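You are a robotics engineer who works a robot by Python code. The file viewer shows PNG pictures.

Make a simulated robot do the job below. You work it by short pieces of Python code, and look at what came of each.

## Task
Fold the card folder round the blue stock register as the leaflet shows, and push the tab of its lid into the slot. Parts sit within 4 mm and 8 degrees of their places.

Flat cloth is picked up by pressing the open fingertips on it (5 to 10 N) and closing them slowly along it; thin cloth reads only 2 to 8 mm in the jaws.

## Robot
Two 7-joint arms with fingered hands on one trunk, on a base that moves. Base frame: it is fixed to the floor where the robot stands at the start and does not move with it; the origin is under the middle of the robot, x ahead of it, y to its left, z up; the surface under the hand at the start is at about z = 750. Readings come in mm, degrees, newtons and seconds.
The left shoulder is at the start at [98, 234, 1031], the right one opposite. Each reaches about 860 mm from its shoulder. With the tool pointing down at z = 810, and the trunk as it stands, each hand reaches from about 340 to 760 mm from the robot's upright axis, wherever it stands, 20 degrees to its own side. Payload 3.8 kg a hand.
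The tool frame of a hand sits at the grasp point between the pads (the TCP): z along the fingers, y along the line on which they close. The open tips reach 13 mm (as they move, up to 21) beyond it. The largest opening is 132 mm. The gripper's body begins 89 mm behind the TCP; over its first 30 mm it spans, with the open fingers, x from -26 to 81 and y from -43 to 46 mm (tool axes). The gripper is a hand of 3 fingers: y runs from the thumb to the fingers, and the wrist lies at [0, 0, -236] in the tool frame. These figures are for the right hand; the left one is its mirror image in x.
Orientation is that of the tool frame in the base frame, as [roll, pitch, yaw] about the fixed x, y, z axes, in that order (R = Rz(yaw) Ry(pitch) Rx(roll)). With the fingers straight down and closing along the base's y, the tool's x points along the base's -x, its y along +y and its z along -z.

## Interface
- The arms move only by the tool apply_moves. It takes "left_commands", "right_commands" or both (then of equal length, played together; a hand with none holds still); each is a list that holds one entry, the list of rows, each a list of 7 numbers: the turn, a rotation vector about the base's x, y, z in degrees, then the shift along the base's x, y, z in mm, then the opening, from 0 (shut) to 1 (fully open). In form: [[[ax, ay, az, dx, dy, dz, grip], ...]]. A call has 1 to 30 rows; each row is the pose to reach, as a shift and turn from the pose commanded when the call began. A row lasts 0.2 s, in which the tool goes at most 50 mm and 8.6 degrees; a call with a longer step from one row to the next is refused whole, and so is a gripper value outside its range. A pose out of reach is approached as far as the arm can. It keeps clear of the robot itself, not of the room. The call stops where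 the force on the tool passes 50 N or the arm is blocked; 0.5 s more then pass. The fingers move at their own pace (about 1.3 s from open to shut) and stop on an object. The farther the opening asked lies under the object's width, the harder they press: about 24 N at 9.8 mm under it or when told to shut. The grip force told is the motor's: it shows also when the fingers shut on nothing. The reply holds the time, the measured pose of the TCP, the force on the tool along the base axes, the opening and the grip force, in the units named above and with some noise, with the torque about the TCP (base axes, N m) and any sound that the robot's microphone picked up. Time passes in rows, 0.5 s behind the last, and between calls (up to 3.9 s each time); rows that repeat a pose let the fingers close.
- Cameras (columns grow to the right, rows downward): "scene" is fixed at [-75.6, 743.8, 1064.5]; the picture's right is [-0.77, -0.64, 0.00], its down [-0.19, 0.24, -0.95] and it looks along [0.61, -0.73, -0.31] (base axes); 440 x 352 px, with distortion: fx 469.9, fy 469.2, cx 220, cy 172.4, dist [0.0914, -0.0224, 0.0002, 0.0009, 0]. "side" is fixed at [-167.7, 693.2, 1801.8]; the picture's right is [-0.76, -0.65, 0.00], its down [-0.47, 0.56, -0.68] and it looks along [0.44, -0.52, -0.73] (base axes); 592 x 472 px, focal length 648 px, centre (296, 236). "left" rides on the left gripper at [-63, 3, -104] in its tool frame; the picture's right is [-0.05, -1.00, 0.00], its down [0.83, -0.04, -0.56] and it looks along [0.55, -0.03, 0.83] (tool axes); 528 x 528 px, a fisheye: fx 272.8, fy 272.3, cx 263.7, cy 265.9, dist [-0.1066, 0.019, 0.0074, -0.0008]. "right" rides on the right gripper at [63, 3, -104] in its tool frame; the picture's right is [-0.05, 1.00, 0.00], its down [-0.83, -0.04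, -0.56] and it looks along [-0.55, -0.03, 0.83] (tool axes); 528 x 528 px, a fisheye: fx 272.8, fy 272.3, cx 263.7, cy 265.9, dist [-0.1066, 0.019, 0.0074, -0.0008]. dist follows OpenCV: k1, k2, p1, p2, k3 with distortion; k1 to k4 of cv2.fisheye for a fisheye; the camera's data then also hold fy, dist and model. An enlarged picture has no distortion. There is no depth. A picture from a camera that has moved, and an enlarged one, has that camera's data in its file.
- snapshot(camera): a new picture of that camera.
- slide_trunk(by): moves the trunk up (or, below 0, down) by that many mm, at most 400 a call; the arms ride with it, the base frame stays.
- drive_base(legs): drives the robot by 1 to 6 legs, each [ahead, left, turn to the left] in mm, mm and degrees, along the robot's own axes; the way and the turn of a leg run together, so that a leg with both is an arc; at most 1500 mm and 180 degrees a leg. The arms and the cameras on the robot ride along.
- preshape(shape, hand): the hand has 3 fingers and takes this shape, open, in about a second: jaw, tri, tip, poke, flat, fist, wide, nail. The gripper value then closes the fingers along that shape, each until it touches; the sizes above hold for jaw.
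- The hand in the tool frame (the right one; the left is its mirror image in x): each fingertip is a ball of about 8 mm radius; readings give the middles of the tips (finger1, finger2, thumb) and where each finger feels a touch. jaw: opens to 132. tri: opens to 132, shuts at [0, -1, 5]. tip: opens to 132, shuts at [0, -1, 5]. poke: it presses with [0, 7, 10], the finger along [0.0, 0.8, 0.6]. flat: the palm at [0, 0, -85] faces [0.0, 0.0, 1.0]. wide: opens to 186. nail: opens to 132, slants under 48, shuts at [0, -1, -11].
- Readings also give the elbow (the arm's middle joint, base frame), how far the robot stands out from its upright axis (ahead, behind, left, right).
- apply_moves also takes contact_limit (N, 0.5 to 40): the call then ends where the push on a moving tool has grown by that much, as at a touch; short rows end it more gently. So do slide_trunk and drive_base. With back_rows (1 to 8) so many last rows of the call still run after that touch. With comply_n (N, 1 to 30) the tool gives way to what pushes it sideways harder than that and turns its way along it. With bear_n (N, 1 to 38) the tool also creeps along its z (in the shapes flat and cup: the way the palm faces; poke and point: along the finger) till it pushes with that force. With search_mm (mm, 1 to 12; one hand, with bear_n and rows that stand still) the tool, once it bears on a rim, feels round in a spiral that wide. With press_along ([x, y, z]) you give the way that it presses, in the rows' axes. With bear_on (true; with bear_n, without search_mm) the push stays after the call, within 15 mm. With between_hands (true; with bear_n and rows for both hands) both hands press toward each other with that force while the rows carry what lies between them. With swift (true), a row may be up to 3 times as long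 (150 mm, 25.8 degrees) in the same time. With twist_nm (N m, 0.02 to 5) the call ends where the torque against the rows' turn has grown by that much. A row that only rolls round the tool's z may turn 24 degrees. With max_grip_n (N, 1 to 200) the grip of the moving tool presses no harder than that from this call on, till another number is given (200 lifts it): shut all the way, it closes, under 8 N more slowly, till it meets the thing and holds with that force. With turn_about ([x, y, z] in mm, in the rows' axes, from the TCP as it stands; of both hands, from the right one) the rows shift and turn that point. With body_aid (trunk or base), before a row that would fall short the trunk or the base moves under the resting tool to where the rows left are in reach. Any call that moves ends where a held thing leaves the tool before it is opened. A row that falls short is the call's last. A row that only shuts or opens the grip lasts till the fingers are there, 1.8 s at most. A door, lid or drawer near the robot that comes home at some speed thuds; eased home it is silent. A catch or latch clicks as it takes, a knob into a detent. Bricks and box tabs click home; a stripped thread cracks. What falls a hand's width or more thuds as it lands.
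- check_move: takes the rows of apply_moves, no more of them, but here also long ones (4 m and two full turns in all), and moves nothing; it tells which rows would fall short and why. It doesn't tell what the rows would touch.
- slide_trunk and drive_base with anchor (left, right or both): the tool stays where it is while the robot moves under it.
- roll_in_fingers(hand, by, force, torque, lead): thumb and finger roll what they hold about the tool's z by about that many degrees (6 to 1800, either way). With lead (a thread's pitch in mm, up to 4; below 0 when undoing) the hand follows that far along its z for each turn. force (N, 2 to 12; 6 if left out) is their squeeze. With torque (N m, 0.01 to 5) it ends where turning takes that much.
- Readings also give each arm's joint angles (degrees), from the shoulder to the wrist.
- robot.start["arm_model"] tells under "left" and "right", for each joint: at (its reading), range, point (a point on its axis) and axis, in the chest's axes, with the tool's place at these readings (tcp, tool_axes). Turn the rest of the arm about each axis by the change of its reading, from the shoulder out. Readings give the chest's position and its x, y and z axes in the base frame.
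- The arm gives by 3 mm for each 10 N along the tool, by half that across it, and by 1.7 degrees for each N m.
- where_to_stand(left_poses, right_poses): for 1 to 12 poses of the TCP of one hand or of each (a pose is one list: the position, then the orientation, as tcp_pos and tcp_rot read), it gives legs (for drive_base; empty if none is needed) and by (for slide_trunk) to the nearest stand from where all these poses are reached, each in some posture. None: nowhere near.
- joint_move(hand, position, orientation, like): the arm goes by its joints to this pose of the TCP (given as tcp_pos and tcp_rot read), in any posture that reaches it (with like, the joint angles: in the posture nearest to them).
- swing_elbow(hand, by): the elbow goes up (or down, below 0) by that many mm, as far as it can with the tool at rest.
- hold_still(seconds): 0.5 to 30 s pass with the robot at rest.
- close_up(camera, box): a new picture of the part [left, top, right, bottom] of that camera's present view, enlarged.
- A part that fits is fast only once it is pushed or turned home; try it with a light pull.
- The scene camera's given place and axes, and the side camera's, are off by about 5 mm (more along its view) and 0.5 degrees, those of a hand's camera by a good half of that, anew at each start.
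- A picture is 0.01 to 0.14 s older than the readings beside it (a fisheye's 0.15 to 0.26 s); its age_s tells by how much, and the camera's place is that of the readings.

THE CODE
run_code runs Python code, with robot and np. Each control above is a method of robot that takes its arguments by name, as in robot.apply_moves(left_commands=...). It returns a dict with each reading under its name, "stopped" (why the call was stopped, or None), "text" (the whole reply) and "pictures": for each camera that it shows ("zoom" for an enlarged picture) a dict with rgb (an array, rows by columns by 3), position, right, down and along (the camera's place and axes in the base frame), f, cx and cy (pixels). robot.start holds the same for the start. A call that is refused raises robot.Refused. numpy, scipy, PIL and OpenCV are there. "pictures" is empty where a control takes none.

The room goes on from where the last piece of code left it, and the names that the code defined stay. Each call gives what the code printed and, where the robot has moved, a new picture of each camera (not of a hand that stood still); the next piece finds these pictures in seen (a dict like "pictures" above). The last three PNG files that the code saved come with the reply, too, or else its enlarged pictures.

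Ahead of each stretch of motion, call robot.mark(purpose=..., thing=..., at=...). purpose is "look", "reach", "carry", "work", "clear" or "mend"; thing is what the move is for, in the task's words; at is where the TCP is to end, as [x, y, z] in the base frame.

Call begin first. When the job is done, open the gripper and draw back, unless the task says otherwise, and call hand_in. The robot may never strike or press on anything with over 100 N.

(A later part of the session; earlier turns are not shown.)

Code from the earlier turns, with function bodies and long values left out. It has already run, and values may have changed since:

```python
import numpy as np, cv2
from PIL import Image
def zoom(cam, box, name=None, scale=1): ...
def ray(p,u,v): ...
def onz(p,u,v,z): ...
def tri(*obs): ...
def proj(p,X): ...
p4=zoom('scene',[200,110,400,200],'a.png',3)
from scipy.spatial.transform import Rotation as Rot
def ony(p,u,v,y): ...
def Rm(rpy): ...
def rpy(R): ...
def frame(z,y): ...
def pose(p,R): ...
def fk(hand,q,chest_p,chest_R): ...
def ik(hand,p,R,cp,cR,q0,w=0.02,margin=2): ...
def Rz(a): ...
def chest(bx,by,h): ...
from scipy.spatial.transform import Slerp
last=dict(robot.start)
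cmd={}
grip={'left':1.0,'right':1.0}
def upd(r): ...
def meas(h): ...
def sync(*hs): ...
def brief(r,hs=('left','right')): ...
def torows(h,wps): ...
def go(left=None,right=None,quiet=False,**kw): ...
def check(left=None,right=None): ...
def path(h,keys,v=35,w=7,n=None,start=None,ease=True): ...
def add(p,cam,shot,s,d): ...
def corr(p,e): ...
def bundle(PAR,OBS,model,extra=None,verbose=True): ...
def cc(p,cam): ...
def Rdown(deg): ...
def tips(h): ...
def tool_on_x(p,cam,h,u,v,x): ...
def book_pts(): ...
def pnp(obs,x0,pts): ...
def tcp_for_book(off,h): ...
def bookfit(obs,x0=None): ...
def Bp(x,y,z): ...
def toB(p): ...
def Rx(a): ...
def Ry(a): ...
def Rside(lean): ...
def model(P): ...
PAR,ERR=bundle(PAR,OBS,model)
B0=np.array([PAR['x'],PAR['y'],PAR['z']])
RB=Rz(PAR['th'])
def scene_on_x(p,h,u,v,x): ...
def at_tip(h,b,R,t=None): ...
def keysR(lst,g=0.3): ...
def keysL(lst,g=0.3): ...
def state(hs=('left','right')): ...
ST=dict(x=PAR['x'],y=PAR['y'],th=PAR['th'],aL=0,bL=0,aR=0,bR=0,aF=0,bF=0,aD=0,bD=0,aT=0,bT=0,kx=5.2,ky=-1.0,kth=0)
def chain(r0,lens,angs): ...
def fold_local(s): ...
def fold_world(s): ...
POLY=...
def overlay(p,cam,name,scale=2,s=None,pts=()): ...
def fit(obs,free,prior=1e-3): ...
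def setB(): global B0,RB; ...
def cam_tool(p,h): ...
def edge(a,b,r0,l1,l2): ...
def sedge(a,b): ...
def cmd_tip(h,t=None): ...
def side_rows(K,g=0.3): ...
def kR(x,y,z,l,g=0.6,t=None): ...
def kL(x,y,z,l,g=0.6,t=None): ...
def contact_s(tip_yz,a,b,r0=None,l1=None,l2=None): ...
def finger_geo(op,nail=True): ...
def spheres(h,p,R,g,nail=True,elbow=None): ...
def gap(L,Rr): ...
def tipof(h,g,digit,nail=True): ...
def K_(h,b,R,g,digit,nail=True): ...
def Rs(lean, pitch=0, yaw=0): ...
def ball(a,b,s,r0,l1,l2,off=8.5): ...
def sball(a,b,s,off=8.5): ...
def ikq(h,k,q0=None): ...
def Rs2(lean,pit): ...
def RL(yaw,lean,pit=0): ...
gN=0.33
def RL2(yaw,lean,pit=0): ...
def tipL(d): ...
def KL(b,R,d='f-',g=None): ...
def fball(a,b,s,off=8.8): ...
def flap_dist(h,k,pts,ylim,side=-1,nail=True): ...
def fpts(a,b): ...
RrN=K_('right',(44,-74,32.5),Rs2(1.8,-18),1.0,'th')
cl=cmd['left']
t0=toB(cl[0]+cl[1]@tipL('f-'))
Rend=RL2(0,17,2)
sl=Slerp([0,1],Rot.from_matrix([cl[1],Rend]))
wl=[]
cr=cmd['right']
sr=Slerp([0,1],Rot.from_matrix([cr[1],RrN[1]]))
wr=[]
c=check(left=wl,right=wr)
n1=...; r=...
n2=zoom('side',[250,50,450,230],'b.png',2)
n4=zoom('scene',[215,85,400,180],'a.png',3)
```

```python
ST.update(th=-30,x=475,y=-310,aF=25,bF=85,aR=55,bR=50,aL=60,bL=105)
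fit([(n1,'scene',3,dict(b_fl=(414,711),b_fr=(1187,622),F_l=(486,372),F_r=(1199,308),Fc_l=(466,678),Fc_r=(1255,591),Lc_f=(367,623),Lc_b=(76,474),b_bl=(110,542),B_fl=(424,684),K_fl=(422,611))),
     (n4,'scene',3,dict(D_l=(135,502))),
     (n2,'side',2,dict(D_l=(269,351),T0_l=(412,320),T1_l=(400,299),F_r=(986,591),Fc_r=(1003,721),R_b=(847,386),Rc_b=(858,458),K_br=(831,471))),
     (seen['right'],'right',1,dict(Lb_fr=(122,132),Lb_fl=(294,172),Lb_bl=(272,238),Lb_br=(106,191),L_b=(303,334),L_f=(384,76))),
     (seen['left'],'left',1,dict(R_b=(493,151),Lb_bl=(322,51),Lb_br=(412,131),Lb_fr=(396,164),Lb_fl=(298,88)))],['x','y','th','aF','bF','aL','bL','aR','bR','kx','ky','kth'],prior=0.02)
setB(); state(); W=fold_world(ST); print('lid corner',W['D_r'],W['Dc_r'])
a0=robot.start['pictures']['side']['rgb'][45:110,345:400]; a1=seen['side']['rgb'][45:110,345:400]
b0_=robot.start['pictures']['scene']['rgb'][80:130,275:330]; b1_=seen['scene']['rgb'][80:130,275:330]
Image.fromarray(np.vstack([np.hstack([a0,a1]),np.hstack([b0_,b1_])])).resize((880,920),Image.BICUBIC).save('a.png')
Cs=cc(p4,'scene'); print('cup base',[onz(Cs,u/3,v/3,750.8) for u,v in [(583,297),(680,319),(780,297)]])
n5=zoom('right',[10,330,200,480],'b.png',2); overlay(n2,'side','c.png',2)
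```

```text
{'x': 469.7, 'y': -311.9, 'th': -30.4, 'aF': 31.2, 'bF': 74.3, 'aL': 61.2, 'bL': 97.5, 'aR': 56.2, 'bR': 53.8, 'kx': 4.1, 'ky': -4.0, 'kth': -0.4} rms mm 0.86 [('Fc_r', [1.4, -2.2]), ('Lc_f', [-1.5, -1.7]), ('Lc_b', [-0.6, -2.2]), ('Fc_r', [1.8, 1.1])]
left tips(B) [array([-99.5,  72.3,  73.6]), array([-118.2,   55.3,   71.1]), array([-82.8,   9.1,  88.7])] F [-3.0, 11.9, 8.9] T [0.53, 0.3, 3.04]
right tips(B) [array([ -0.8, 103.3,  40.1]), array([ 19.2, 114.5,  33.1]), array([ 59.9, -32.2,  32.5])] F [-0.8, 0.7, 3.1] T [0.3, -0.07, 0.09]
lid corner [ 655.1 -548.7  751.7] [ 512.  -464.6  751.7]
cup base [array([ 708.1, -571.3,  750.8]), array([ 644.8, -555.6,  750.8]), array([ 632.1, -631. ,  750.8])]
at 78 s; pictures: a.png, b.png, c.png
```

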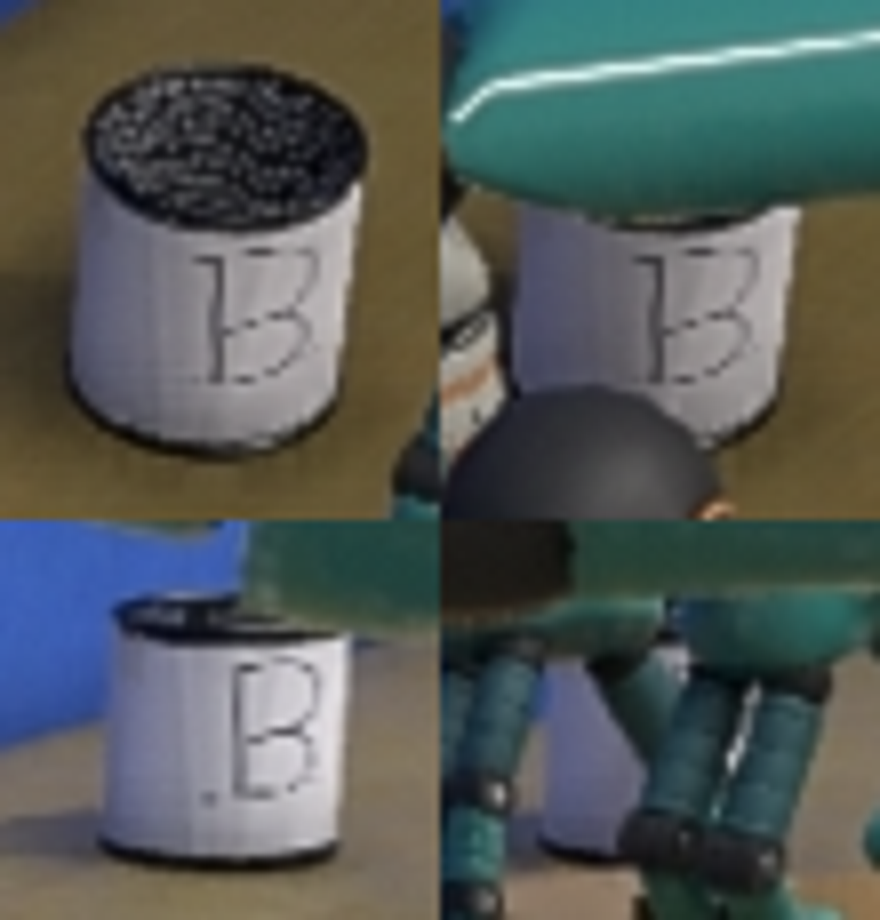

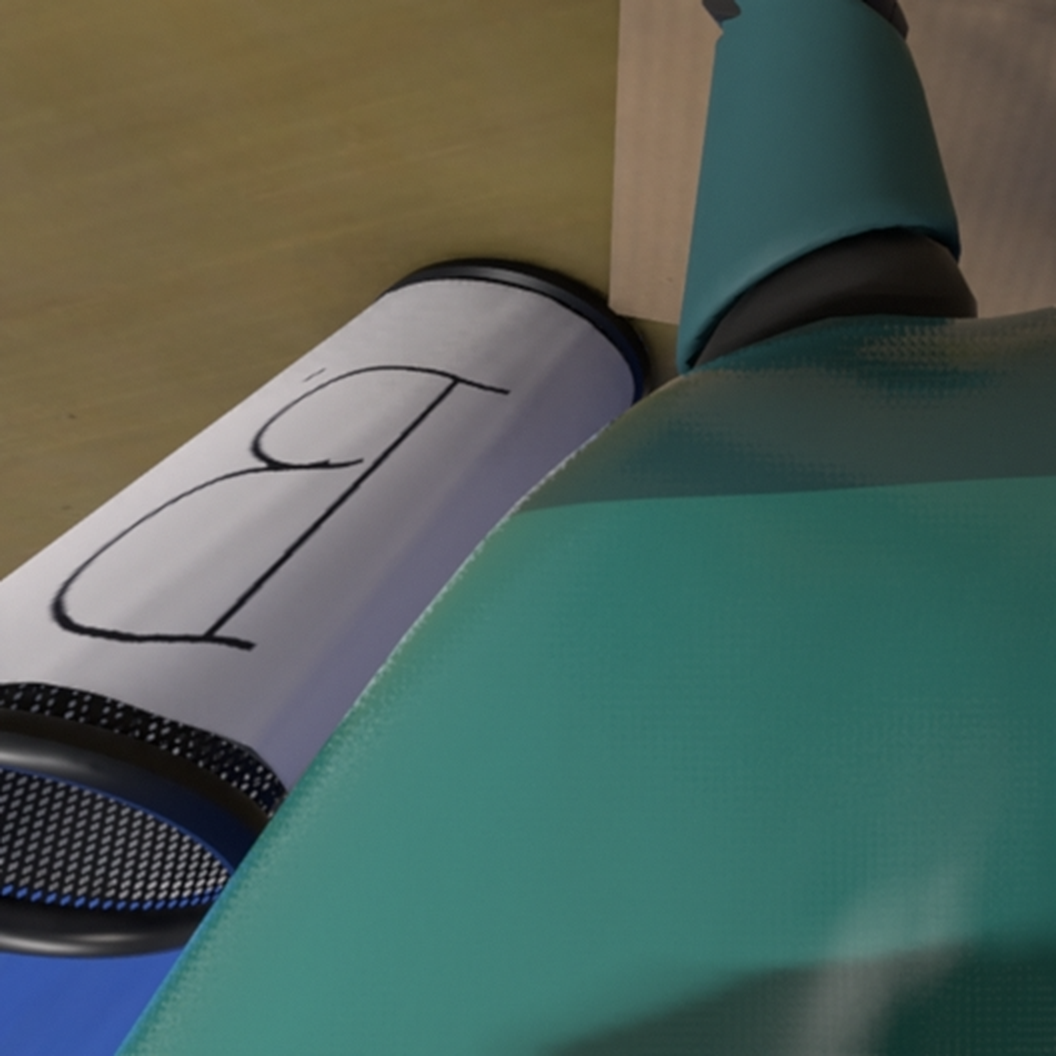

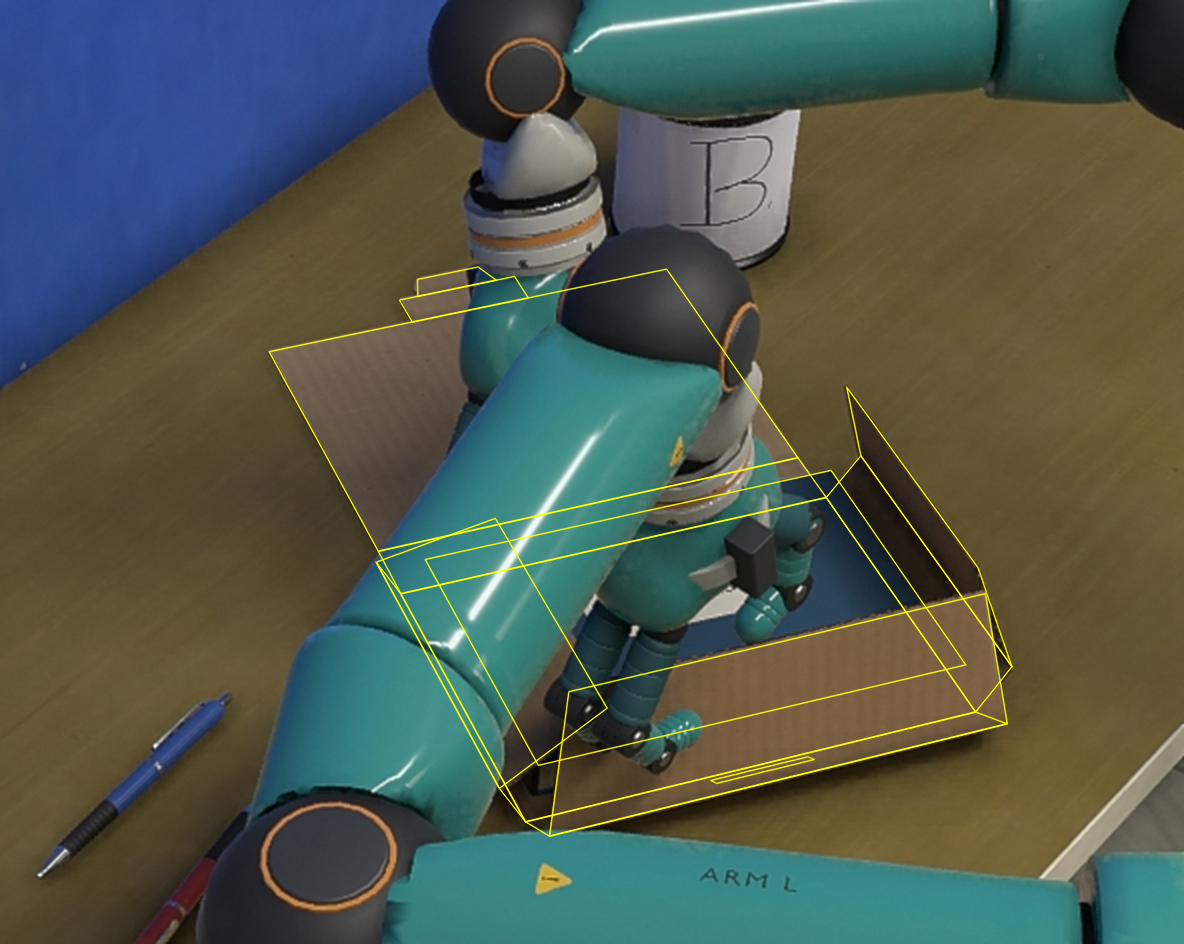

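```python
import inspect
S={c:robot.snapshot(camera=c)['pictures'][c] for c in ['scene','side','left','right']}
overlay(S['side'],'side','a.png',2); overlay(S['left'],'left','b.png',1.6); overlay(S['right'],'right','c.png',1.6)
print(last['text'])
```

```text
clock: 77.3
left_tcp_pos: [405.6, -235.4, 820.4]
left_tcp_rot: [-163.7, 1.6, 175.9]
left_contact_force: [-3.0, 11.9, 8.9]
left_ft_torque: [0.53, 0.3, 3.04]
left_opening: 42.4
left_grip_force: 1.3
left_shape: nail
left_fingertips: [[-12.4, 34.6, -14.1], [12.0, 28.5, -10.5], [0.3, -31.2, -11.0]]
left_touch: [[-15.2, 30.6, -6.8], -, [4.8, -24.4, -2.0]]
left_joint angles: [102.7, 56.9, -59.1, 114.1, -88.5, 82.5, -15.4]
left_elbow: [320.1, 114.0, 1003.2]
right_tcp_pos: [520.5, -297.2, 789.3]
right_tcp_rot: [177.8, -17.6, 170.2]
right_contact_force: [-0.8, 0.7, 3.1]
right_ft_torque: [0.3, -0.07, 0.09]
right_opening: 132.0
right_grip_force: 0.1
right_shape: nail
right_fingertips: [[11.9, 73.6, 4.7], [-11.8, 77.1, 4.7], [1.0, -74.6, 3.5]]
right_touch: [-, [-11.5, 73.7, 10.5], -]
right_joint angles: [117.4, 32.0, -77.6, 53.6, 107.5, -94.9, -31.8]
right_elbow: [368.8, -517.6, 1027.1]
left joints allow a turn about the tool's z of: [150.0, -190.0]
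right joints allow a turn about the tool's z of: [210.0, -140.0]
trunk travel left (down, up): [-327.0, 155.0]
robot x, y, heading: [-56.0, -280.6, 0.7]
stands out: [705.0, 284.0, 459.0, 314.0]
chest position: [-6.1, -282.3, 1026.9]
chest axes: [[0.8595, 0.0093, -0.5111], [-0.0114, 0.9999, -0.001], [0.5111, 0.0066, 0.8595]]
at 78 s; pictures: a.png, b.png, c.png
```

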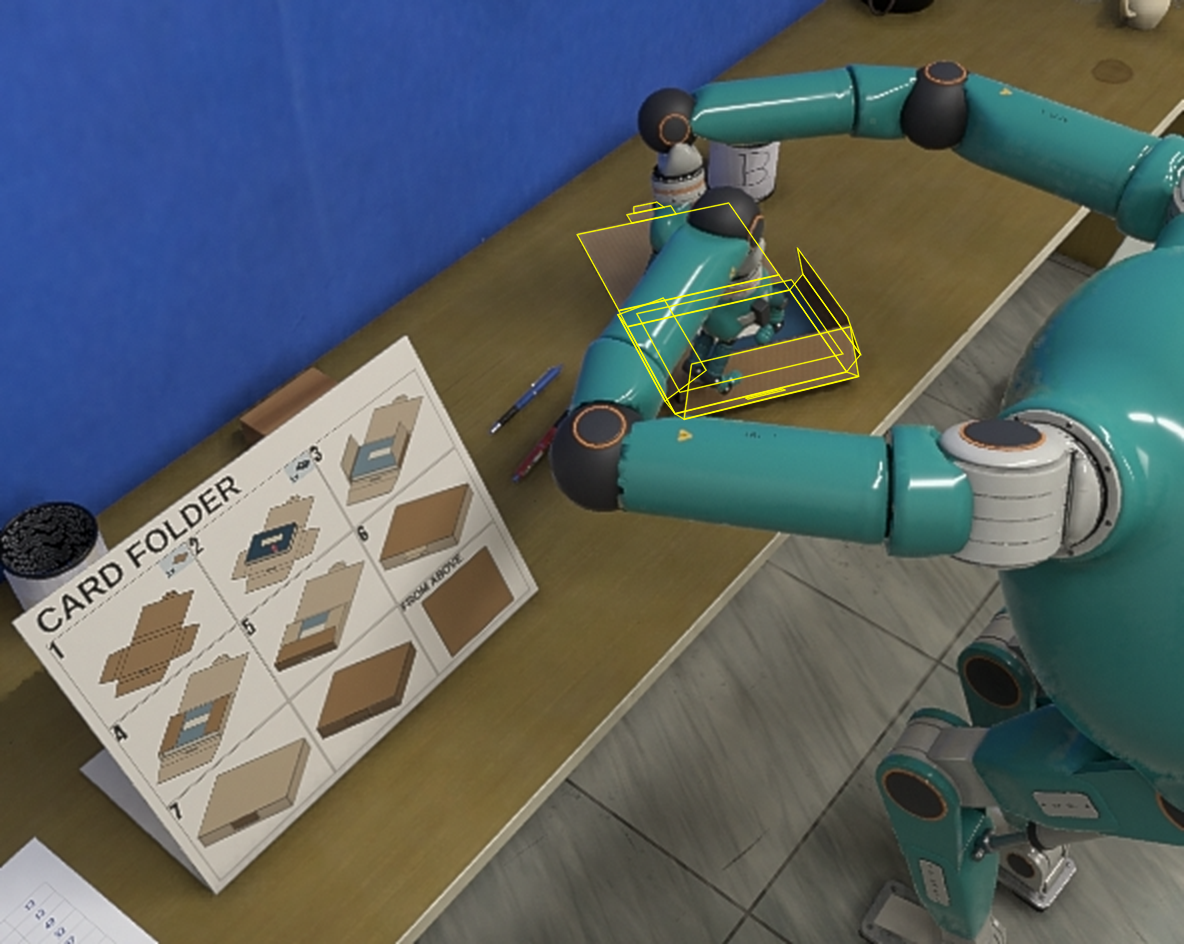

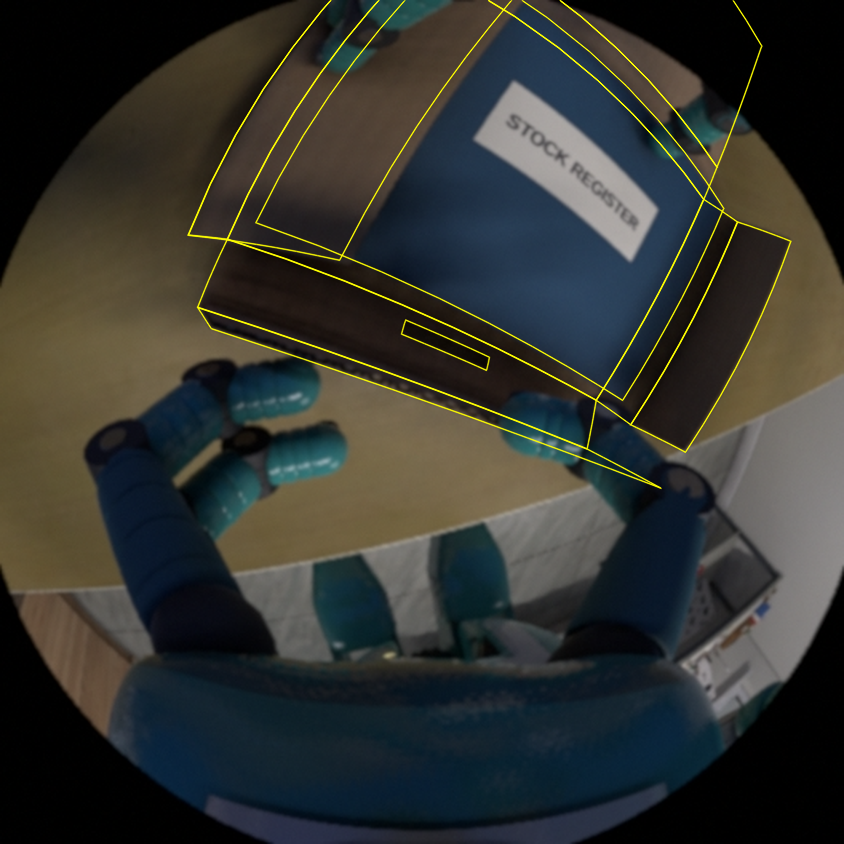

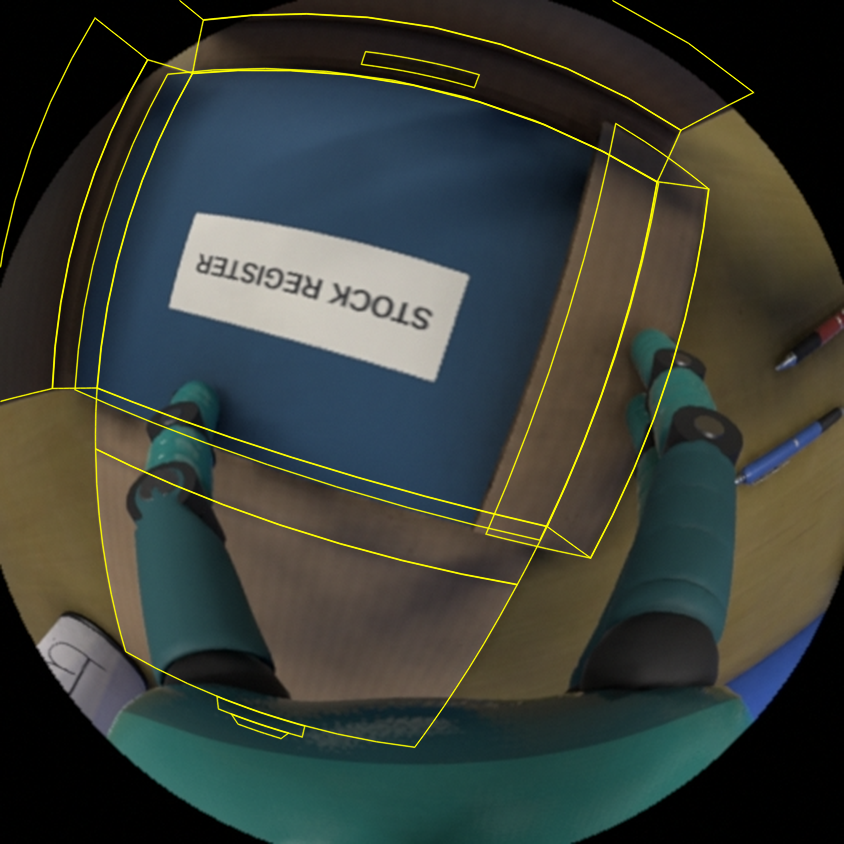

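```python
setB()
print('cmd L',cmd['left'][0],rpy(cmd['left'][1]),'cmd R',cmd['right'][0],rpy(cmd['right'][1]),grip)
state()
print([ (j['range']) for j in robot.start['arm_model']['left']['joints']] if 'joints' in robot.start['arm_model']['left'] else robot.start['arm_model']['left'])
KR=(cmd['right'][0],cmd['right'][1],1.0)
for lean,pit,x in [(25,10,-35),(30,15,-35),(35,15,-40),(35,20,-35),(40,10,-35)]:
    R=RL2(0,lean,pit); k=K_('left',(x,92,36),R,gN,'f')
    print(lean,pit,x,gap(k,KR),flap_dist('left',k,fpts(25,56),104),ikq('left',k))
```

```text
cmd L [ 404.  -243.4  817.9] [-163.    2.  170.] cmd R [ 520.7 -299.2  788.5] [178.2 -18.  170. ] {'left': 0.33, 'right': 1.0}
left tips(B) [array([-99.5,  72.3,  73.6]), array([-118.2,   55.3,   71.1]), array([-82.8,   9.1,  88.7])] F [-3.0, 11.9, 8.9] T [0.53, 0.3, 3.04]
right tips(B) [array([ -0.8, 103.3,  40.1]), array([ 19.2, 114.5,  33.1]), array([ 59.9, -32.2,  32.5])] F [-0.8, 0.7, 3.1] T [0.3, -0.07, 0.09]
{'at': [120.51, 53.95, -47.28, 109.07, -71.66, 115.16, -1.89], 'range': [[-66.0, 170.0], [-23.0, 147.0], [-147.0, 147.0], [2.0, 144.0], [-164.0, 164.0], [-115.0, 115.0], [-172.0, 172.0]], 'point': [[20.0, 173.9, 0.0], [37.6, 233.8, 29.4], [104.3, 277.5, 84.1], [261.1, 355.7, 229.4], [262.4, 274.4, 287.1], [223.3, 91.4, 364.1], [251.6, 91.4, 316.9]], 'axis': [[0.0, -0.9553, -0.2955], [-0.5077, -0.2546, 0.823], [-0.6902, -0.4516, -0.5655], [0.7228, -0.393, -0.5684], [0.193, 0.9046, -0.3801], [0.8573, 0.033, 0.5138], [-0.5141, 0.0001, 0.8577]], 'slides': [False, False, False, False, False, False, False], 'tcp': [344.8, 91.4, 161.3], 'tool_axes': [[-0.8577, -0.0001, -0.5141], [0.0, 1.0, -0.0001], [0.5141, -0.0001, -0.8577]]}
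25 10 -35 (6.5, 'f_dist', 'f_dist') {'box': 39.3, 'f_mid': 54.2, 'f_dist': 55.6, 'f_prox': 55.8} (array([ 96.,  53., -55.,  96., -84.,  77., -63.]), np.float64(0.0), np.float64(0.0), array([-73., 160., 250.]))
30 15 -35 (6.5, 'f_dist', 'f_dist') {'box': 30.8, 'palm': 50.0, 'f_prox': 52.4, 'f_mid': 54.4} (array([ 91.,  55., -51.,  98., -82.,  73., -67.]), np.float64(0.0), np.float64(0.0), array([-89., 179., 239.]))
35 15 -40 (11.3, 'f_dist', 'f_dist') {'box': 28.7, 'palm': 47.3, 'f_mid': 49.7, 'f_dist': 50.8} (array([ 88.,  55., -48.,  97., -78.,  73., -72.]), np.float64(0.0), np.float64(0.0), array([-92., 197., 231.]))
35 20 -35 (6.6, 'f_dist', 'f_dist') {'box': 23.8, 'palm': 43.5, 'f_prox': 50.1, 'th_mid': 52.9} (array([ 86.,  57., -47.,  99., -80.,  69., -74.]), np.float64(0.0), np.float64(0.0), array([-104.,  197.,  226.]))
40 10 -35 (6.2, 'f_dist', 'f_dist') {'box': 40.4, 'f_mid': 54.2, 'f_dist': 55.6, 'palm': 59.3} (array([ 88.,  51., -45.,  88., -73.,  79., -75.]), np.float64(0.0), np.float64(0.0), array([-68., 214., 225.]))
at 78 s; pictures: none, as the robot has not moved
```

```python
pm,Rme=meas('left')
k1=(pm+[0,0,2],Rz(6)@Rme,gN); k2=(pm+[-1,1,14],Rz(9)@Rme,gN); k3=(pm+[4,2,40],Rz(7)@Rme,gN)
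W=path('left',[k1,k2,k3],v=12,w=4)
for k in W: print([toB(k[0]+k[1]@tipL(d)).round(0).tolist() for d in('f-','f+','th')], gap(k,KR)[0])
robot.mark(purpose='mend',thing='front flap of the card folder',at=k3[0].tolist())
r=go(left=W); state()
```

```text
[[-92.0, 60.0, 69.0], [-114.0, 51.0, 69.0], [-83.0, 3.0, 88.0]] 43.9
[[-95.0, 63.0, 70.0], [-116.0, 53.0, 69.0], [-82.0, 7.0, 88.0]] 50.4
[[-98.0, 65.0, 72.0], [-119.0, 53.0, 71.0], [-81.0, 9.0, 90.0]] 56.7
[[-101.0, 66.0, 75.0], [-121.0, 53.0, 74.0], [-81.0, 12.0, 92.0]] 59.7
[[-103.0, 66.0, 87.0], [-123.0, 52.0, 86.0], [-81.0, 12.0, 104.0]] 57.2
[[-102.0, 67.0, 98.0], [-122.0, 53.0, 97.0], [-81.0, 13.0, 115.0]] 56.9
[[-100.0, 68.0, 108.0], [-120.0, 55.0, 107.0], [-79.0, 15.0, 126.0]] 55.3
[[-98.0, 69.0, 112.0], [-118.0, 56.0, 111.0], [-78.0, 15.0, 130.0]] 54.4
t 79.6 stopped: stopped in row 7 (left hand): the held thing left the tool; the commanded pose is now the measured one
  left [403.5, -230.8, 839.5] [-163.4, 1.8, -175.5] F [-0.5, 0.3, 2.7] open 41.0 gf 0.0 tips [[-12.1, 28.1, -11.3], [11.6, 28.8, -11.0], [-0.1, -31.5, -12.0]] q [105.0, 59.0, -58.9, 117.4, -88.7, 82.4, -4.5]
  | left_touch: [[-16.4, 30.1, -3.8], -, -]
  | right_touch: [-, [-13.5, 69.3, 11.7], -]
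  | left joints allow a turn about the tool's z of: [160.0, -170.0]
  | stopped in row 7 (left hand): the held thing left the tool; the commanded pose is now the measured one
left tips(B) [array([-105.6,   68. ,   91.7]), array([-125.3,   54.9,   90.4]), array([-83.3,  14.2, 109. ])] F [-0.5, 0.3, 2.7] T [0.11, -0.03, 0.03]
right tips(B) [array([ -1.5, 102.9,  42.1]), array([ 20.8, 110. ,  34.7]), array([ 59.8, -31.2,  33.9])] F [-1.0, 0.2, 3.1] T [0.21, -0.08, 0.11]
at 80 s; pictures: scene, left, side
```

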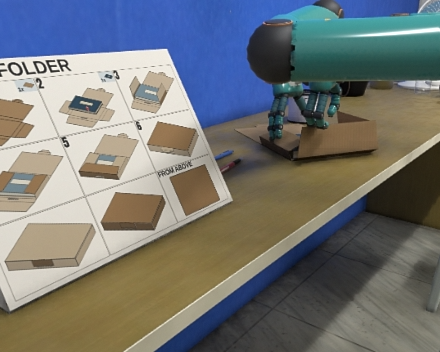

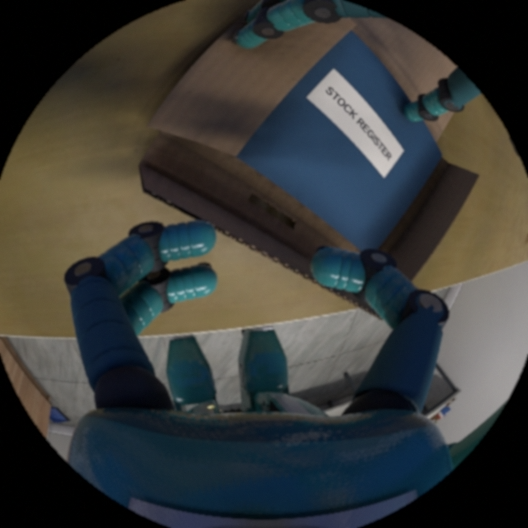

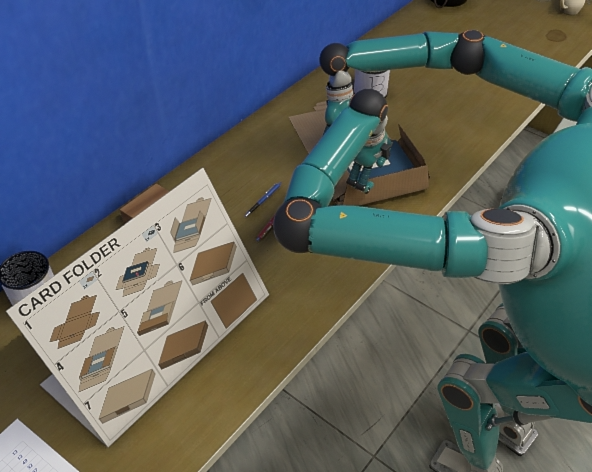

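```python
S={c:robot.snapshot(camera=c)['pictures'][c] for c in ['scene','side','left','right']}
overlay(S['left'],'left','a.png',2); overlay(S['right'],'right','b.png',2)
z=zoom('scene',[220,90,390,190]); overlay(z,'scene','c.png',2); print(z['rgb'].shape)
```

```text
(351, 440, 3)
at 80 s; pictures: a.png, b.png, c.png
```

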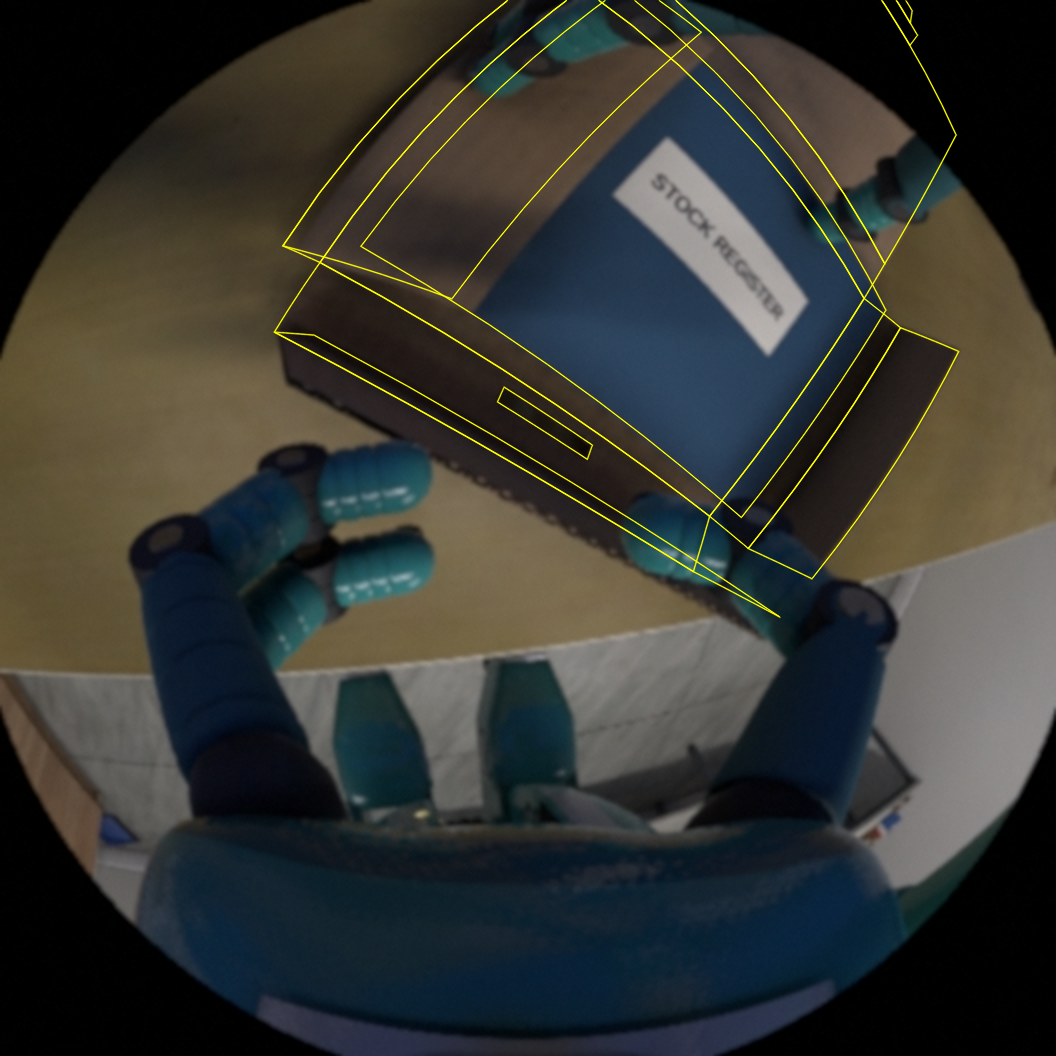

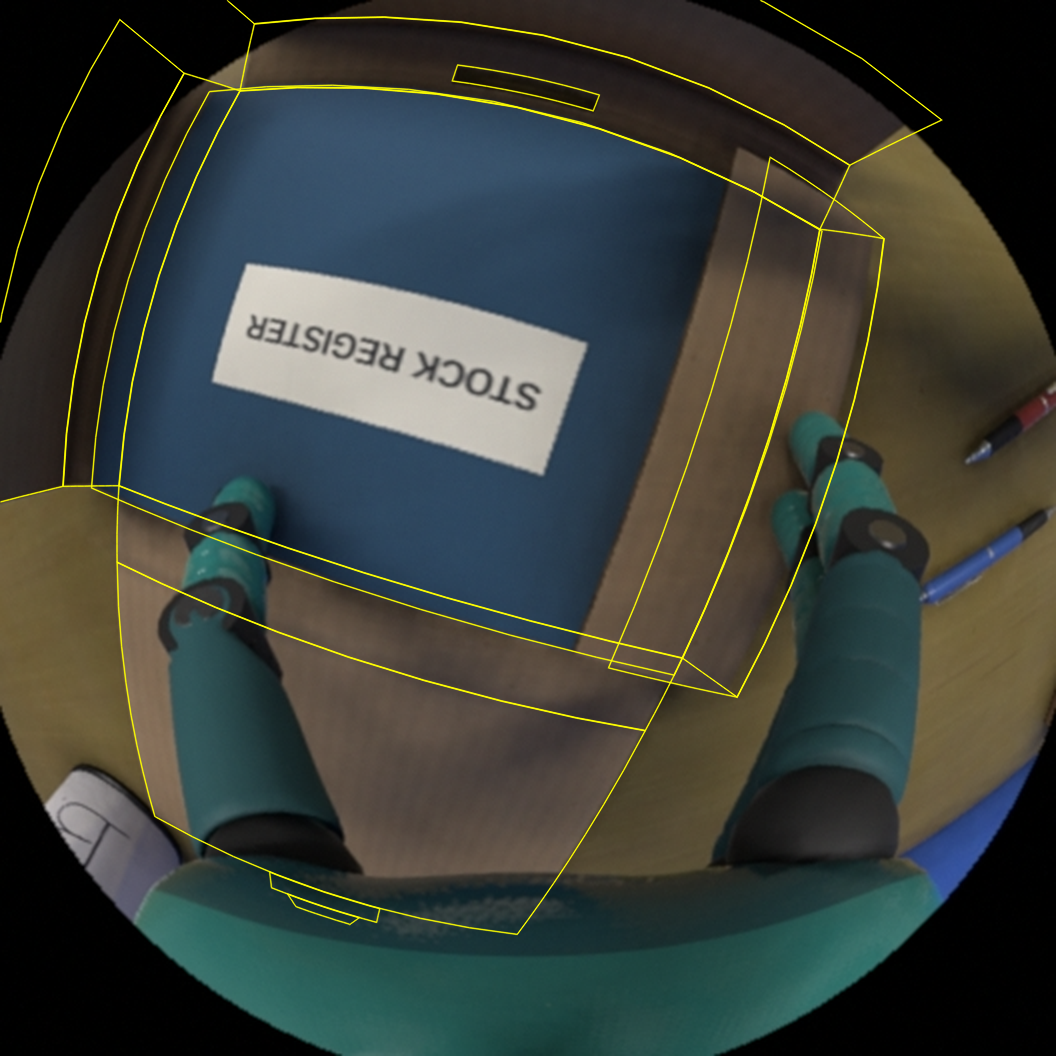

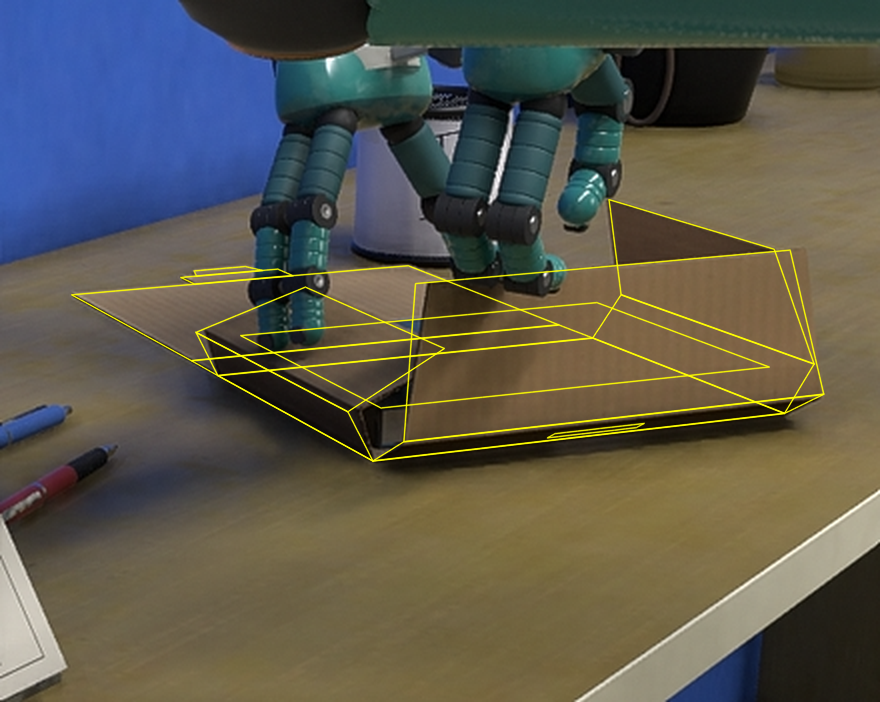

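```python
fit([(S['right'],'right',2,{'L_f':(738,148),'L_b':(577,651)}),(S['left'],'left',2,{'L_f':(483,311),'F_l':(288,381)}),(z,'scene',2,{'Lc_f':(365,406),'F_l':(428,284),'F_r':(806,248),'Fc_l':(405,441),'Fc_r':(823,394)})],['aL','bL','aF','bF'])
sync('right'); KR=(cmd['right'][0],cmd['right'][1],1.0)
print(sedge(ST['aL'],ST['bL']), [sball(ST['aL'],ST['bL'],s).round(1) for s in (10,20,30,40)], fpts(ST['aF'],ST['bF']))
print(contact_s((110,34.7),ST['aL'],ST['bL']))
```

```text
{'aL': 78.0, 'bL': 85.6, 'aF': 31.5, 'bF': 64.5} rms mm 0.86 [('L_f', [-2.2, 0.7])]
[60.3 43.1] [array([72.3, 48.4]), array([81.9, 45.6]), array([91.5, 42.7]), array([101.1,  39.9])] [(np.float64(107.60705090656788), np.float64(16.16152906825227)), (np.float64(100.58167754032382), np.float64(83.69619777867447))]
(np.float64(50.00471100160454), np.float64(6.034798374933005))
at 80 s; pictures: none, as the robot has not moved
```

```python
def RH(yaw,lean,pit=0):
    """tool y = blank +y turned by yaw; lean>0 puts the thumb lower (wrist to the thumb's side); pit>0 tips the wrist to the tool's +x side"""
    return RB@Rz(yaw)@Ry(-pit)@Rx(lean)@Rdown(90)
KEY={'L1':('left',K_('left',(-45,90,36),RH(0,-25,10),0.6,'f')),
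 'L2a':('left',K_('left',(-125,70,60),RH(0,-30,20),0.6,'f')),
 'L2b':('left',K_('left',(-66,98,41),RH(0,-45,25),0.6,'f')),
 'L3':('left',K_('left',(-110,0,30),RH(90,-32,0),gN,'f')),
 'L3p':('left',K_('left',(-110,0,30),RH(90,-32,-15),gN,'f')),
 'R1':('right',K_('right',(30,-135,50),RH(0,18,0),1,'th')),
 'R2':('right',K_('right',(44,-76,32.5),RH(0,0,-15),1,'th')),
 'R3':('right',K_('right',(288,55,7),RH(90,4,0),gN,'th')),
 'R3p':('right',K_('right',(288,55,7),RH(90,4,12),gN,'th')),
 'R4':('right',K_('right',(228,55,135),RH(90,0,10),gN,'th')),
 'R5':('right',K_('right',(85,55,190),RH(90,5,10),gN,'th')),
 'R6':('right',K_('right',(-50,-20,85),RH(90,25,15),0.6,'th')),
 'R7':('right',K_('right',(0,-40,42),RH(45,25,0),0.6,'th'))}
cp=np.array(last['chest position']); cR=np.array(last['chest axes']).T
base=np.array(last['robot x, y, heading'])
def chest_at(dx,dy,dth):
    o=np.array([base[0],base[1],0]); return o+[dx,dy,0]+Rz(dth)@(cp-o), Rz(dth)@cR
for cand in [(0,0,0),(60,0,0),(20,0,15),(50,0,12),(50,-30,15)]:
    c,Rc=chest_at(*cand); print(cand)
    for n,(h,k) in KEY.items():
        q,e,er=ik(h,k[0],k[1],c,Rc,last[h+'_joint angles']); w=k[0]+k[1]@[0,0,-236]
        sh=c+Rc@[37.6,233.8*(1 if h=='left' else -1),29.4]
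        print('  ',n,q.round(0),round(e,1),round(er,1),'wrist',w.round(0),'d',round(np.linalg.norm(w-sh)))
```

```text
(0, 0, 0)
   L1 [ 97.  55. -54. 100. -82.  78. -59.] 0.0 0.0 wrist [ 470. -140. 1022.] d 440
   L2a [ 87.  71. -47. 126. -81.  65. -55.] 0.0 0.0 wrist [ 369.  -80. 1030.] d 331
   L2b [ 74.  60. -33. 105. -71.  71. -82.] 0.0 0.0 wrist [457. -33. 977.] d 421
   L3 [  89.   45.  -56.  132. -133.   93.   64.] 0.0 0.0 wrist [ 294. -209.  988.] d 304
   L3p [  81.   52.  -48.  131. -125.   78.   61.] 0.0 0.0 wrist [ 321. -162.  981.] d 308
   R1 [108.  69. -68. 114.  90. -73.  11.] 0.0 0.0 wrist [ 425. -447. 1053.] d 387
   R2 [115.  44. -78.  72. 107. -88.  -7.] 0.0 0.0 wrist [ 560. -367. 1016.] d 537
   R3 [ 117.   22.  -86.   11.  102.  -75. -135.] 27.1 12.1 wrist [ 734. -403.  984.] d 700
   R3p [ 116.   24.  -83.   11.  109.  -72. -139.] 17.3 7.6 wrist [ 710. -444.  979.] d 671
   R4 [ 127.   29.  -78.   24.  100.  -88. -126.] 0.1 0.0 wrist [ 649. -399. 1107.] d 620
   R5 [126.  42. -68.  69. 101. -93. -92.] 0.0 0.0 wrist [ 542. -336. 1164.] d 545
   R6 [103.  55. -56. 108. 109. -82. -77.] 0.0 0.0 wrist [ 435. -386. 1066.] d 413
   R7 [106.  58. -65. 102. 103. -73. -37.] 0.0 0.0 wrist [ 464. -403. 1031.] d 434
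(60, 0, 0)
   L1 [ 95.  59. -55. 115. -84.  75. -49.] 0.0 0.0 wrist [ 470. -140. 1022.] d 382
   L2a [ 86.  76. -48. 139. -84.  60. -45.] 0.0 0.0 wrist [ 369.  -80. 1030.] d 271
   L2b [ 67.  66. -31. 119. -72.  65. -76.] 0.0 0.0 wrist [457. -33. 977.] d 362
   L3 [  85.   40.  -55.  142. -137.  104.   71.] 0.0 0.0 wrist [ 294. -209.  988.] d 256
   L3p [  75.   48.  -45.  142. -130.   88.   67.] 0.0 0.0 wrist [ 321. -162.  981.] d 254
   R1 [106.  73. -66. 127.  88. -73.  21.] 0.0 0.0 wrist [ 425. -447. 1053.] d 328
   R2 [114.  51. -78.  90. 107. -84.   5.] 0.0 0.0 wrist [ 560. -367. 1016.] d 479
   R3 [ 118.   21.  -84.   11.  101.  -85. -134.] 6.1 2.8 wrist [ 734. -403.  984.] d 641
   R3p [ 113.   34.  -76.   33.  100.  -78. -127.] 0.0 0.0 wrist [ 710. -444.  979.] d 611
   R4 [ 122.   46.  -73.   62.   97.  -87. -105.] 0.0 0.0 wrist [ 649. -399. 1107.] d 561
   R5 [124.  48. -65.  87. 102. -93. -80.] 0.0 0.0 wrist [ 542. -336. 1164.] d 491
   R6 [102.  57. -55. 121. 107. -78. -67.] 0.0 0.0 wrist [ 435. -386. 1066.] d 356
   R7 [104.  61. -65. 116. 100. -71. -27.] 0.0 0.0 wrist [ 464. -403. 1031.] d 376
(20, 0, 15)
   L1 [105.  34. -59.  88. -84.  81. -65.] 0.0 0.0 wrist [ 470. -140. 1022.] d 486
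   L2a [ 96.  50. -53. 116. -84.  71. -58.] 0.0 0.0 wrist [ 369.  -80. 1030.] d 376
   L2b [ 87.  42. -43.  94. -74.  75. -85.] 0.0 0.0 wrist [457. -33. 977.] d 464
   L3 [  96.   30.  -62.  122. -133.   90.   58.] 0.0 0.0 wrist [ 294. -209.  988.] d 349
   L3p [  90.   35.  -56.  121. -124.   78.   55.] 0.0 0.0 wrist [ 321. -162.  981.] d 354
   R1 [108.  97. -75. 132.  93. -64.  18.] 0.0 0.0 wrist [ 425. -447. 1053.] d 306
   R2 [109.  72. -78.  98. 109. -81.   4.] 0.0 0.0 wrist [ 560. -367. 1016.] d 453
   R3 [ 111.   45.  -80.   25.  100.  -87. -129.] 0.0 0.0 wrist [ 734. -403.  984.] d 618
   R3p [ 105.   58.  -72.   48.  101.  -76. -123.] 0.0 0.0 wrist [ 710. -444.  979.] d 591
   R4 [ 115.   67.  -71.   71.   98.  -86. -103.] 0.0 0.0 wrist [ 649. -399. 1107.] d 538
   R5 [118.  69. -63.  95. 103. -93. -79.] 0.0 0.0 wrist [ 542. -336. 1164.] d 463
   R6 [ 99.  82. -57. 127. 114. -69. -71.] 0.0 0.0 wrist [ 435. -386. 1066.] d 329
   R7 [102.  85. -69. 122. 106. -62. -30.] 0.0 0.0 wrist [ 464. -403. 1031.] d 351
(50, 0, 12)
   L1 [102.  41. -59. 100. -84.  79. -57.] 0.0 0.0 wrist [ 470. -140. 1022.] d 444
   L2a [ 94.  57. -52. 126. -85.  69. -52.] 0.0 0.0 wrist [ 369.  -80. 1030.] d 333
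   L2b [ 82.  49. -41. 105. -74.  72. -80.] 0.0 0.0 wrist [457. -33. 977.] d 421
   L3 [  93.   32.  -61.  130. -135.   96.   63.] 0.0 0.0 wrist [ 294. -209.  988.] d 312
   L3p [  86.   38.  -54.  130. -127.   82.   60.] 0.0 0.0 wrist [ 321. -162.  981.] d 314
   R1 [107.  94. -72. 136.  91. -66.  23.] 0.0 0.0 wrist [ 425. -447. 1053.] d 288
   R2 [110.  70. -78. 102. 108. -81.   8.] 0.0 0.0 wrist [ 560. -367. 1016.] d 437
   R3 [ 111.   49.  -79.   42.   98.  -86. -120.] 0.0 0.0 wrist [ 734. -403.  984.] d 600
   R3p [ 105.   59.  -72.   57.   99.  -75. -117.] 0.0 0.0 wrist [ 710. -444.  979.] d 573
   R4 [116.  66. -71.  78.  97. -86. -99.] 0.0 0.0 wrist [ 649. -399. 1107.] d 521
   R5 [118.  66. -62.  99. 103. -93. -75.] 0.0 0.0 wrist [ 542. -336. 1164.] d 449
   R6 [ 98.  77. -55. 130. 112. -70. -66.] 0.0 0.0 wrist [ 435. -386. 1066.] d 313
   R7 [102.  81. -67. 126. 103. -63. -25.] 0.0 0.0 wrist [ 464. -403. 1031.] d 334
(50, -30, 15)
   L1 [102.  41. -58.  98. -83.  81. -62.] 0.0 0.0 wrist [ 470. -140. 1022.] d 451
   L2a [ 92.  57. -50. 124. -82.  71. -58.] 0.0 0.0 wrist [ 369.  -80. 1030.] d 343
   L2b [ 83.  48. -40. 101. -72.  75. -85.] 0.0 0.0 wrist [457. -33. 977.] d 435
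   L3 [  92.   34.  -60.  131. -133.   93.   59.] 0.0 0.0 wrist [ 294. -209.  988.] d 309
   L3p [  86.   41.  -54.  130. -124.   79.   56.] 0.0 0.0 wrist [ 321. -162.  981.] d 316
   R1 [107.  92. -71. 137.  89. -67.  29.] 0.0 0.0 wrist [ 425. -447. 1053.] d 281
   R2 [110.  70. -78. 103. 108. -80.  12.] 0.0 0.0 wrist [ 560. -367. 1016.] d 433
   R3 [ 110.   52.  -79.   47.   98.  -85. -115.] 0.0 0.0 wrist [ 734. -403.  984.] d 593
   R3p [ 104.   61.  -72.   61.   99.  -74. -112.] 0.0 0.0 wrist [ 710. -444.  979.] d 564
   R4 [115.  67. -71.  80.  97. -86. -95.] 0.0 0.0 wrist [ 649. -399. 1107.] d 514
   R5 [119.  66. -62.  99. 103. -92. -72.] 0.0 0.0 wrist [ 542. -336. 1164.] d 447
   R6 [ 99.  76. -55. 131. 110. -69. -61.] 0.0 0.0 wrist [ 435. -386. 1066.] d 311
   R7 [102.  80. -67. 127. 101. -63. -20.] 0.0 0.0 wrist [ 464. -403. 1031.] d 330
at 80 s; pictures: none, as the robot has not moved
```

```python
p,R=cmd['left']
k=(p+[-4,6,26],Rz(-8)@R,0.6)
W=path('left',[(p+[0,0,12],R,0.36),k],v=14,w=4)
robot.mark(purpose='mend',thing='front flap of the card folder',at=k[0].tolist())
r=go(left=W); state(['left'])
if not r['stopped']:
    robot.mark(purpose='reach',thing='side flaps and lid of the card folder',at=last['right_tcp_pos'])
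    # twist-integrated leg for a net shift of 35 mm along world x with a 12 degree turn
    a=np.radians(12); d=Rz(-base[2]-6)@np.array([35,0,0])*(a/2)/np.sin(a/2)
    r=upd(robot.drive_base(legs=[[float(d[0]),float(d[1]),12.0]],anchor='right')); brief(r); sync(); state()
    print(last['robot x, y, heading'],last['chest position'])
```

```text
t 80.9 stopped: None
  left [399.3, -225.8, 864.0] [-163.5, 2.0, 176.8] F [-0.4, -0.3, 0.3] open 80.6 gf 0.1 tips [[-11.8, 46.6, 5.1], [12.2, 47.5, 5.1], [0.0, -48.3, 4.0]] q [106.6, 59.9, -56.5, 116.1, -83.5, 85.0, -13.4]
  | left_touch: [[-10.3, 47.9, 13.2], -, -]
  | right_touch: [-, [-12.8, 72.0, 11.0], -]
  | left joints allow a turn about the tool's z of: [150.0, -190.0]
left tips(B) [array([-113. ,   82.7,   95.3]), array([-134.8,   72.5,   94.2]), array([-82.9,  -3.7, 122.9])] F [-0.4, -0.3, 0.3] T [0.03, 0.02, 0.01]
t 83.3 stopped: None
  left [413.6, -134.0, 862.9] [-163.5, 2.0, -171.2] F [0.4, 0.0, -0.5] open 79.8 gf 0.1 tips [[-12.4, 47.4, 6.3], [11.8, 47.6, 4.9], [0.0, -48.3, 4.0]] q [106.4, 59.8, -56.6, 116.1, -83.6, 84.9, -13.5]
  right [522.0, -297.1, 791.6] [177.1, -17.6, 171.0] F [0.0, 0.7, 3.4] open 132.1 gf 0.0 tips [[12.2, 72.6, 5.9], [-12.4, 73.7, 5.4], [1.0, -74.6, 3.5]] q [110.1, 58.2, -74.8, 85.9, 108.9, -88.6, -16.0]
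  | right_touch: [-, [-12.6, 72.4, 10.6], -]
left tips(B) [array([-156. ,  167.1,   92.8]), array([-175.1,  152.2,   93.3]), array([-108.7,   88. ,  121.8])] F [0.4, 0.0, -0.5] T [0.01, -0.02, 0.01]
right tips(B) [array([ -0.4, 102.6,  42.2]), array([ 21.1, 112.2,  35.3]), array([ 61.9, -31. ,  34. ])] F [0.0, 0.7, 3.4] T [0.21, -0.07, 0.01]
[-18.2, -282.1, 13.0] [29.3, -273.6, 1026.7]
at 83 s; pictures: scene, left, side
```

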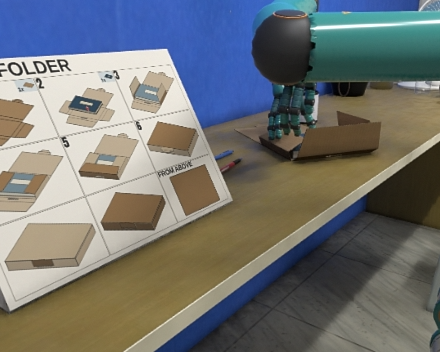

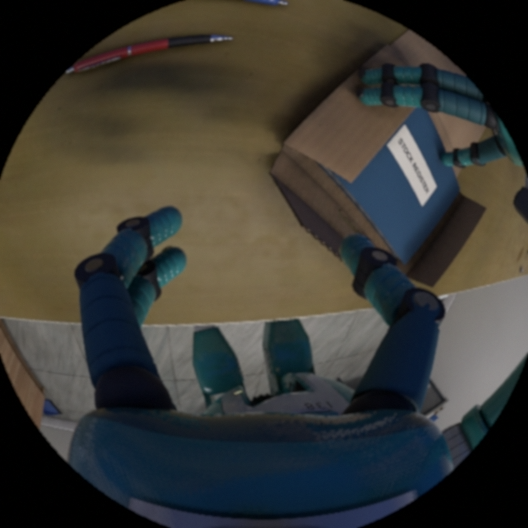

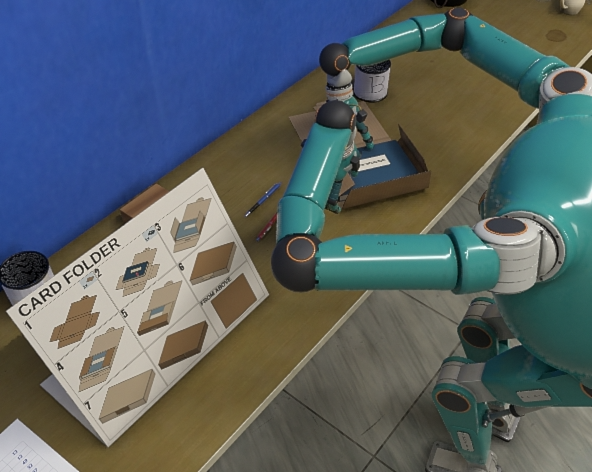

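```python
cp=np.array(last['chest position']); cR=np.array(last['chest axes']).T
S={c:robot.snapshot(camera=c)['pictures'][c] for c in ['scene','side','left','right']}
overlay(S['left'],'left','a.png',2); overlay(S['right'],'right','b.png',2)
z=zoom('side',[280,70,450,225]); overlay(z,'side','c.png',2); print(z['rgb'].shape); print(POLY)
```

```text
(472, 592, 3)
[['b_fl', 'b_fr', 'b_br', 'b_bl'], ['b_fl', 'Fc_l', 'Fc_r', 'b_fr'], ['Fc_l', 'F_l', 'F_r', 'Fc_r'], ['si_l', 'so_l', 'so_r', 'si_r'], ['b_bl', 'Dc_l', 'Dc_r', 'b_br'], ['Dc_l', 'D_l', 'D_r', 'Dc_r'], ['T0_l', 'T1_l', 'T1_r', 'T0_r'], ['G0_l', 'G1_l', 'G1_r', 'G0_r'], ['b_fl', 'Lc_f', 'Lc_b', 'b_bl'], ['Lc_f', 'L_f', 'L_b', 'Lc_b'], ['b_fr', 'Rc_f', 'Rc_b', 'b_br'], ['Rc_f', 'R_f', 'R_b', 'Rc_b'], ['K_fl', 'K_fr', 'K_br', 'K_bl']]
at 83 s; pictures: a.png, b.png, c.png
```

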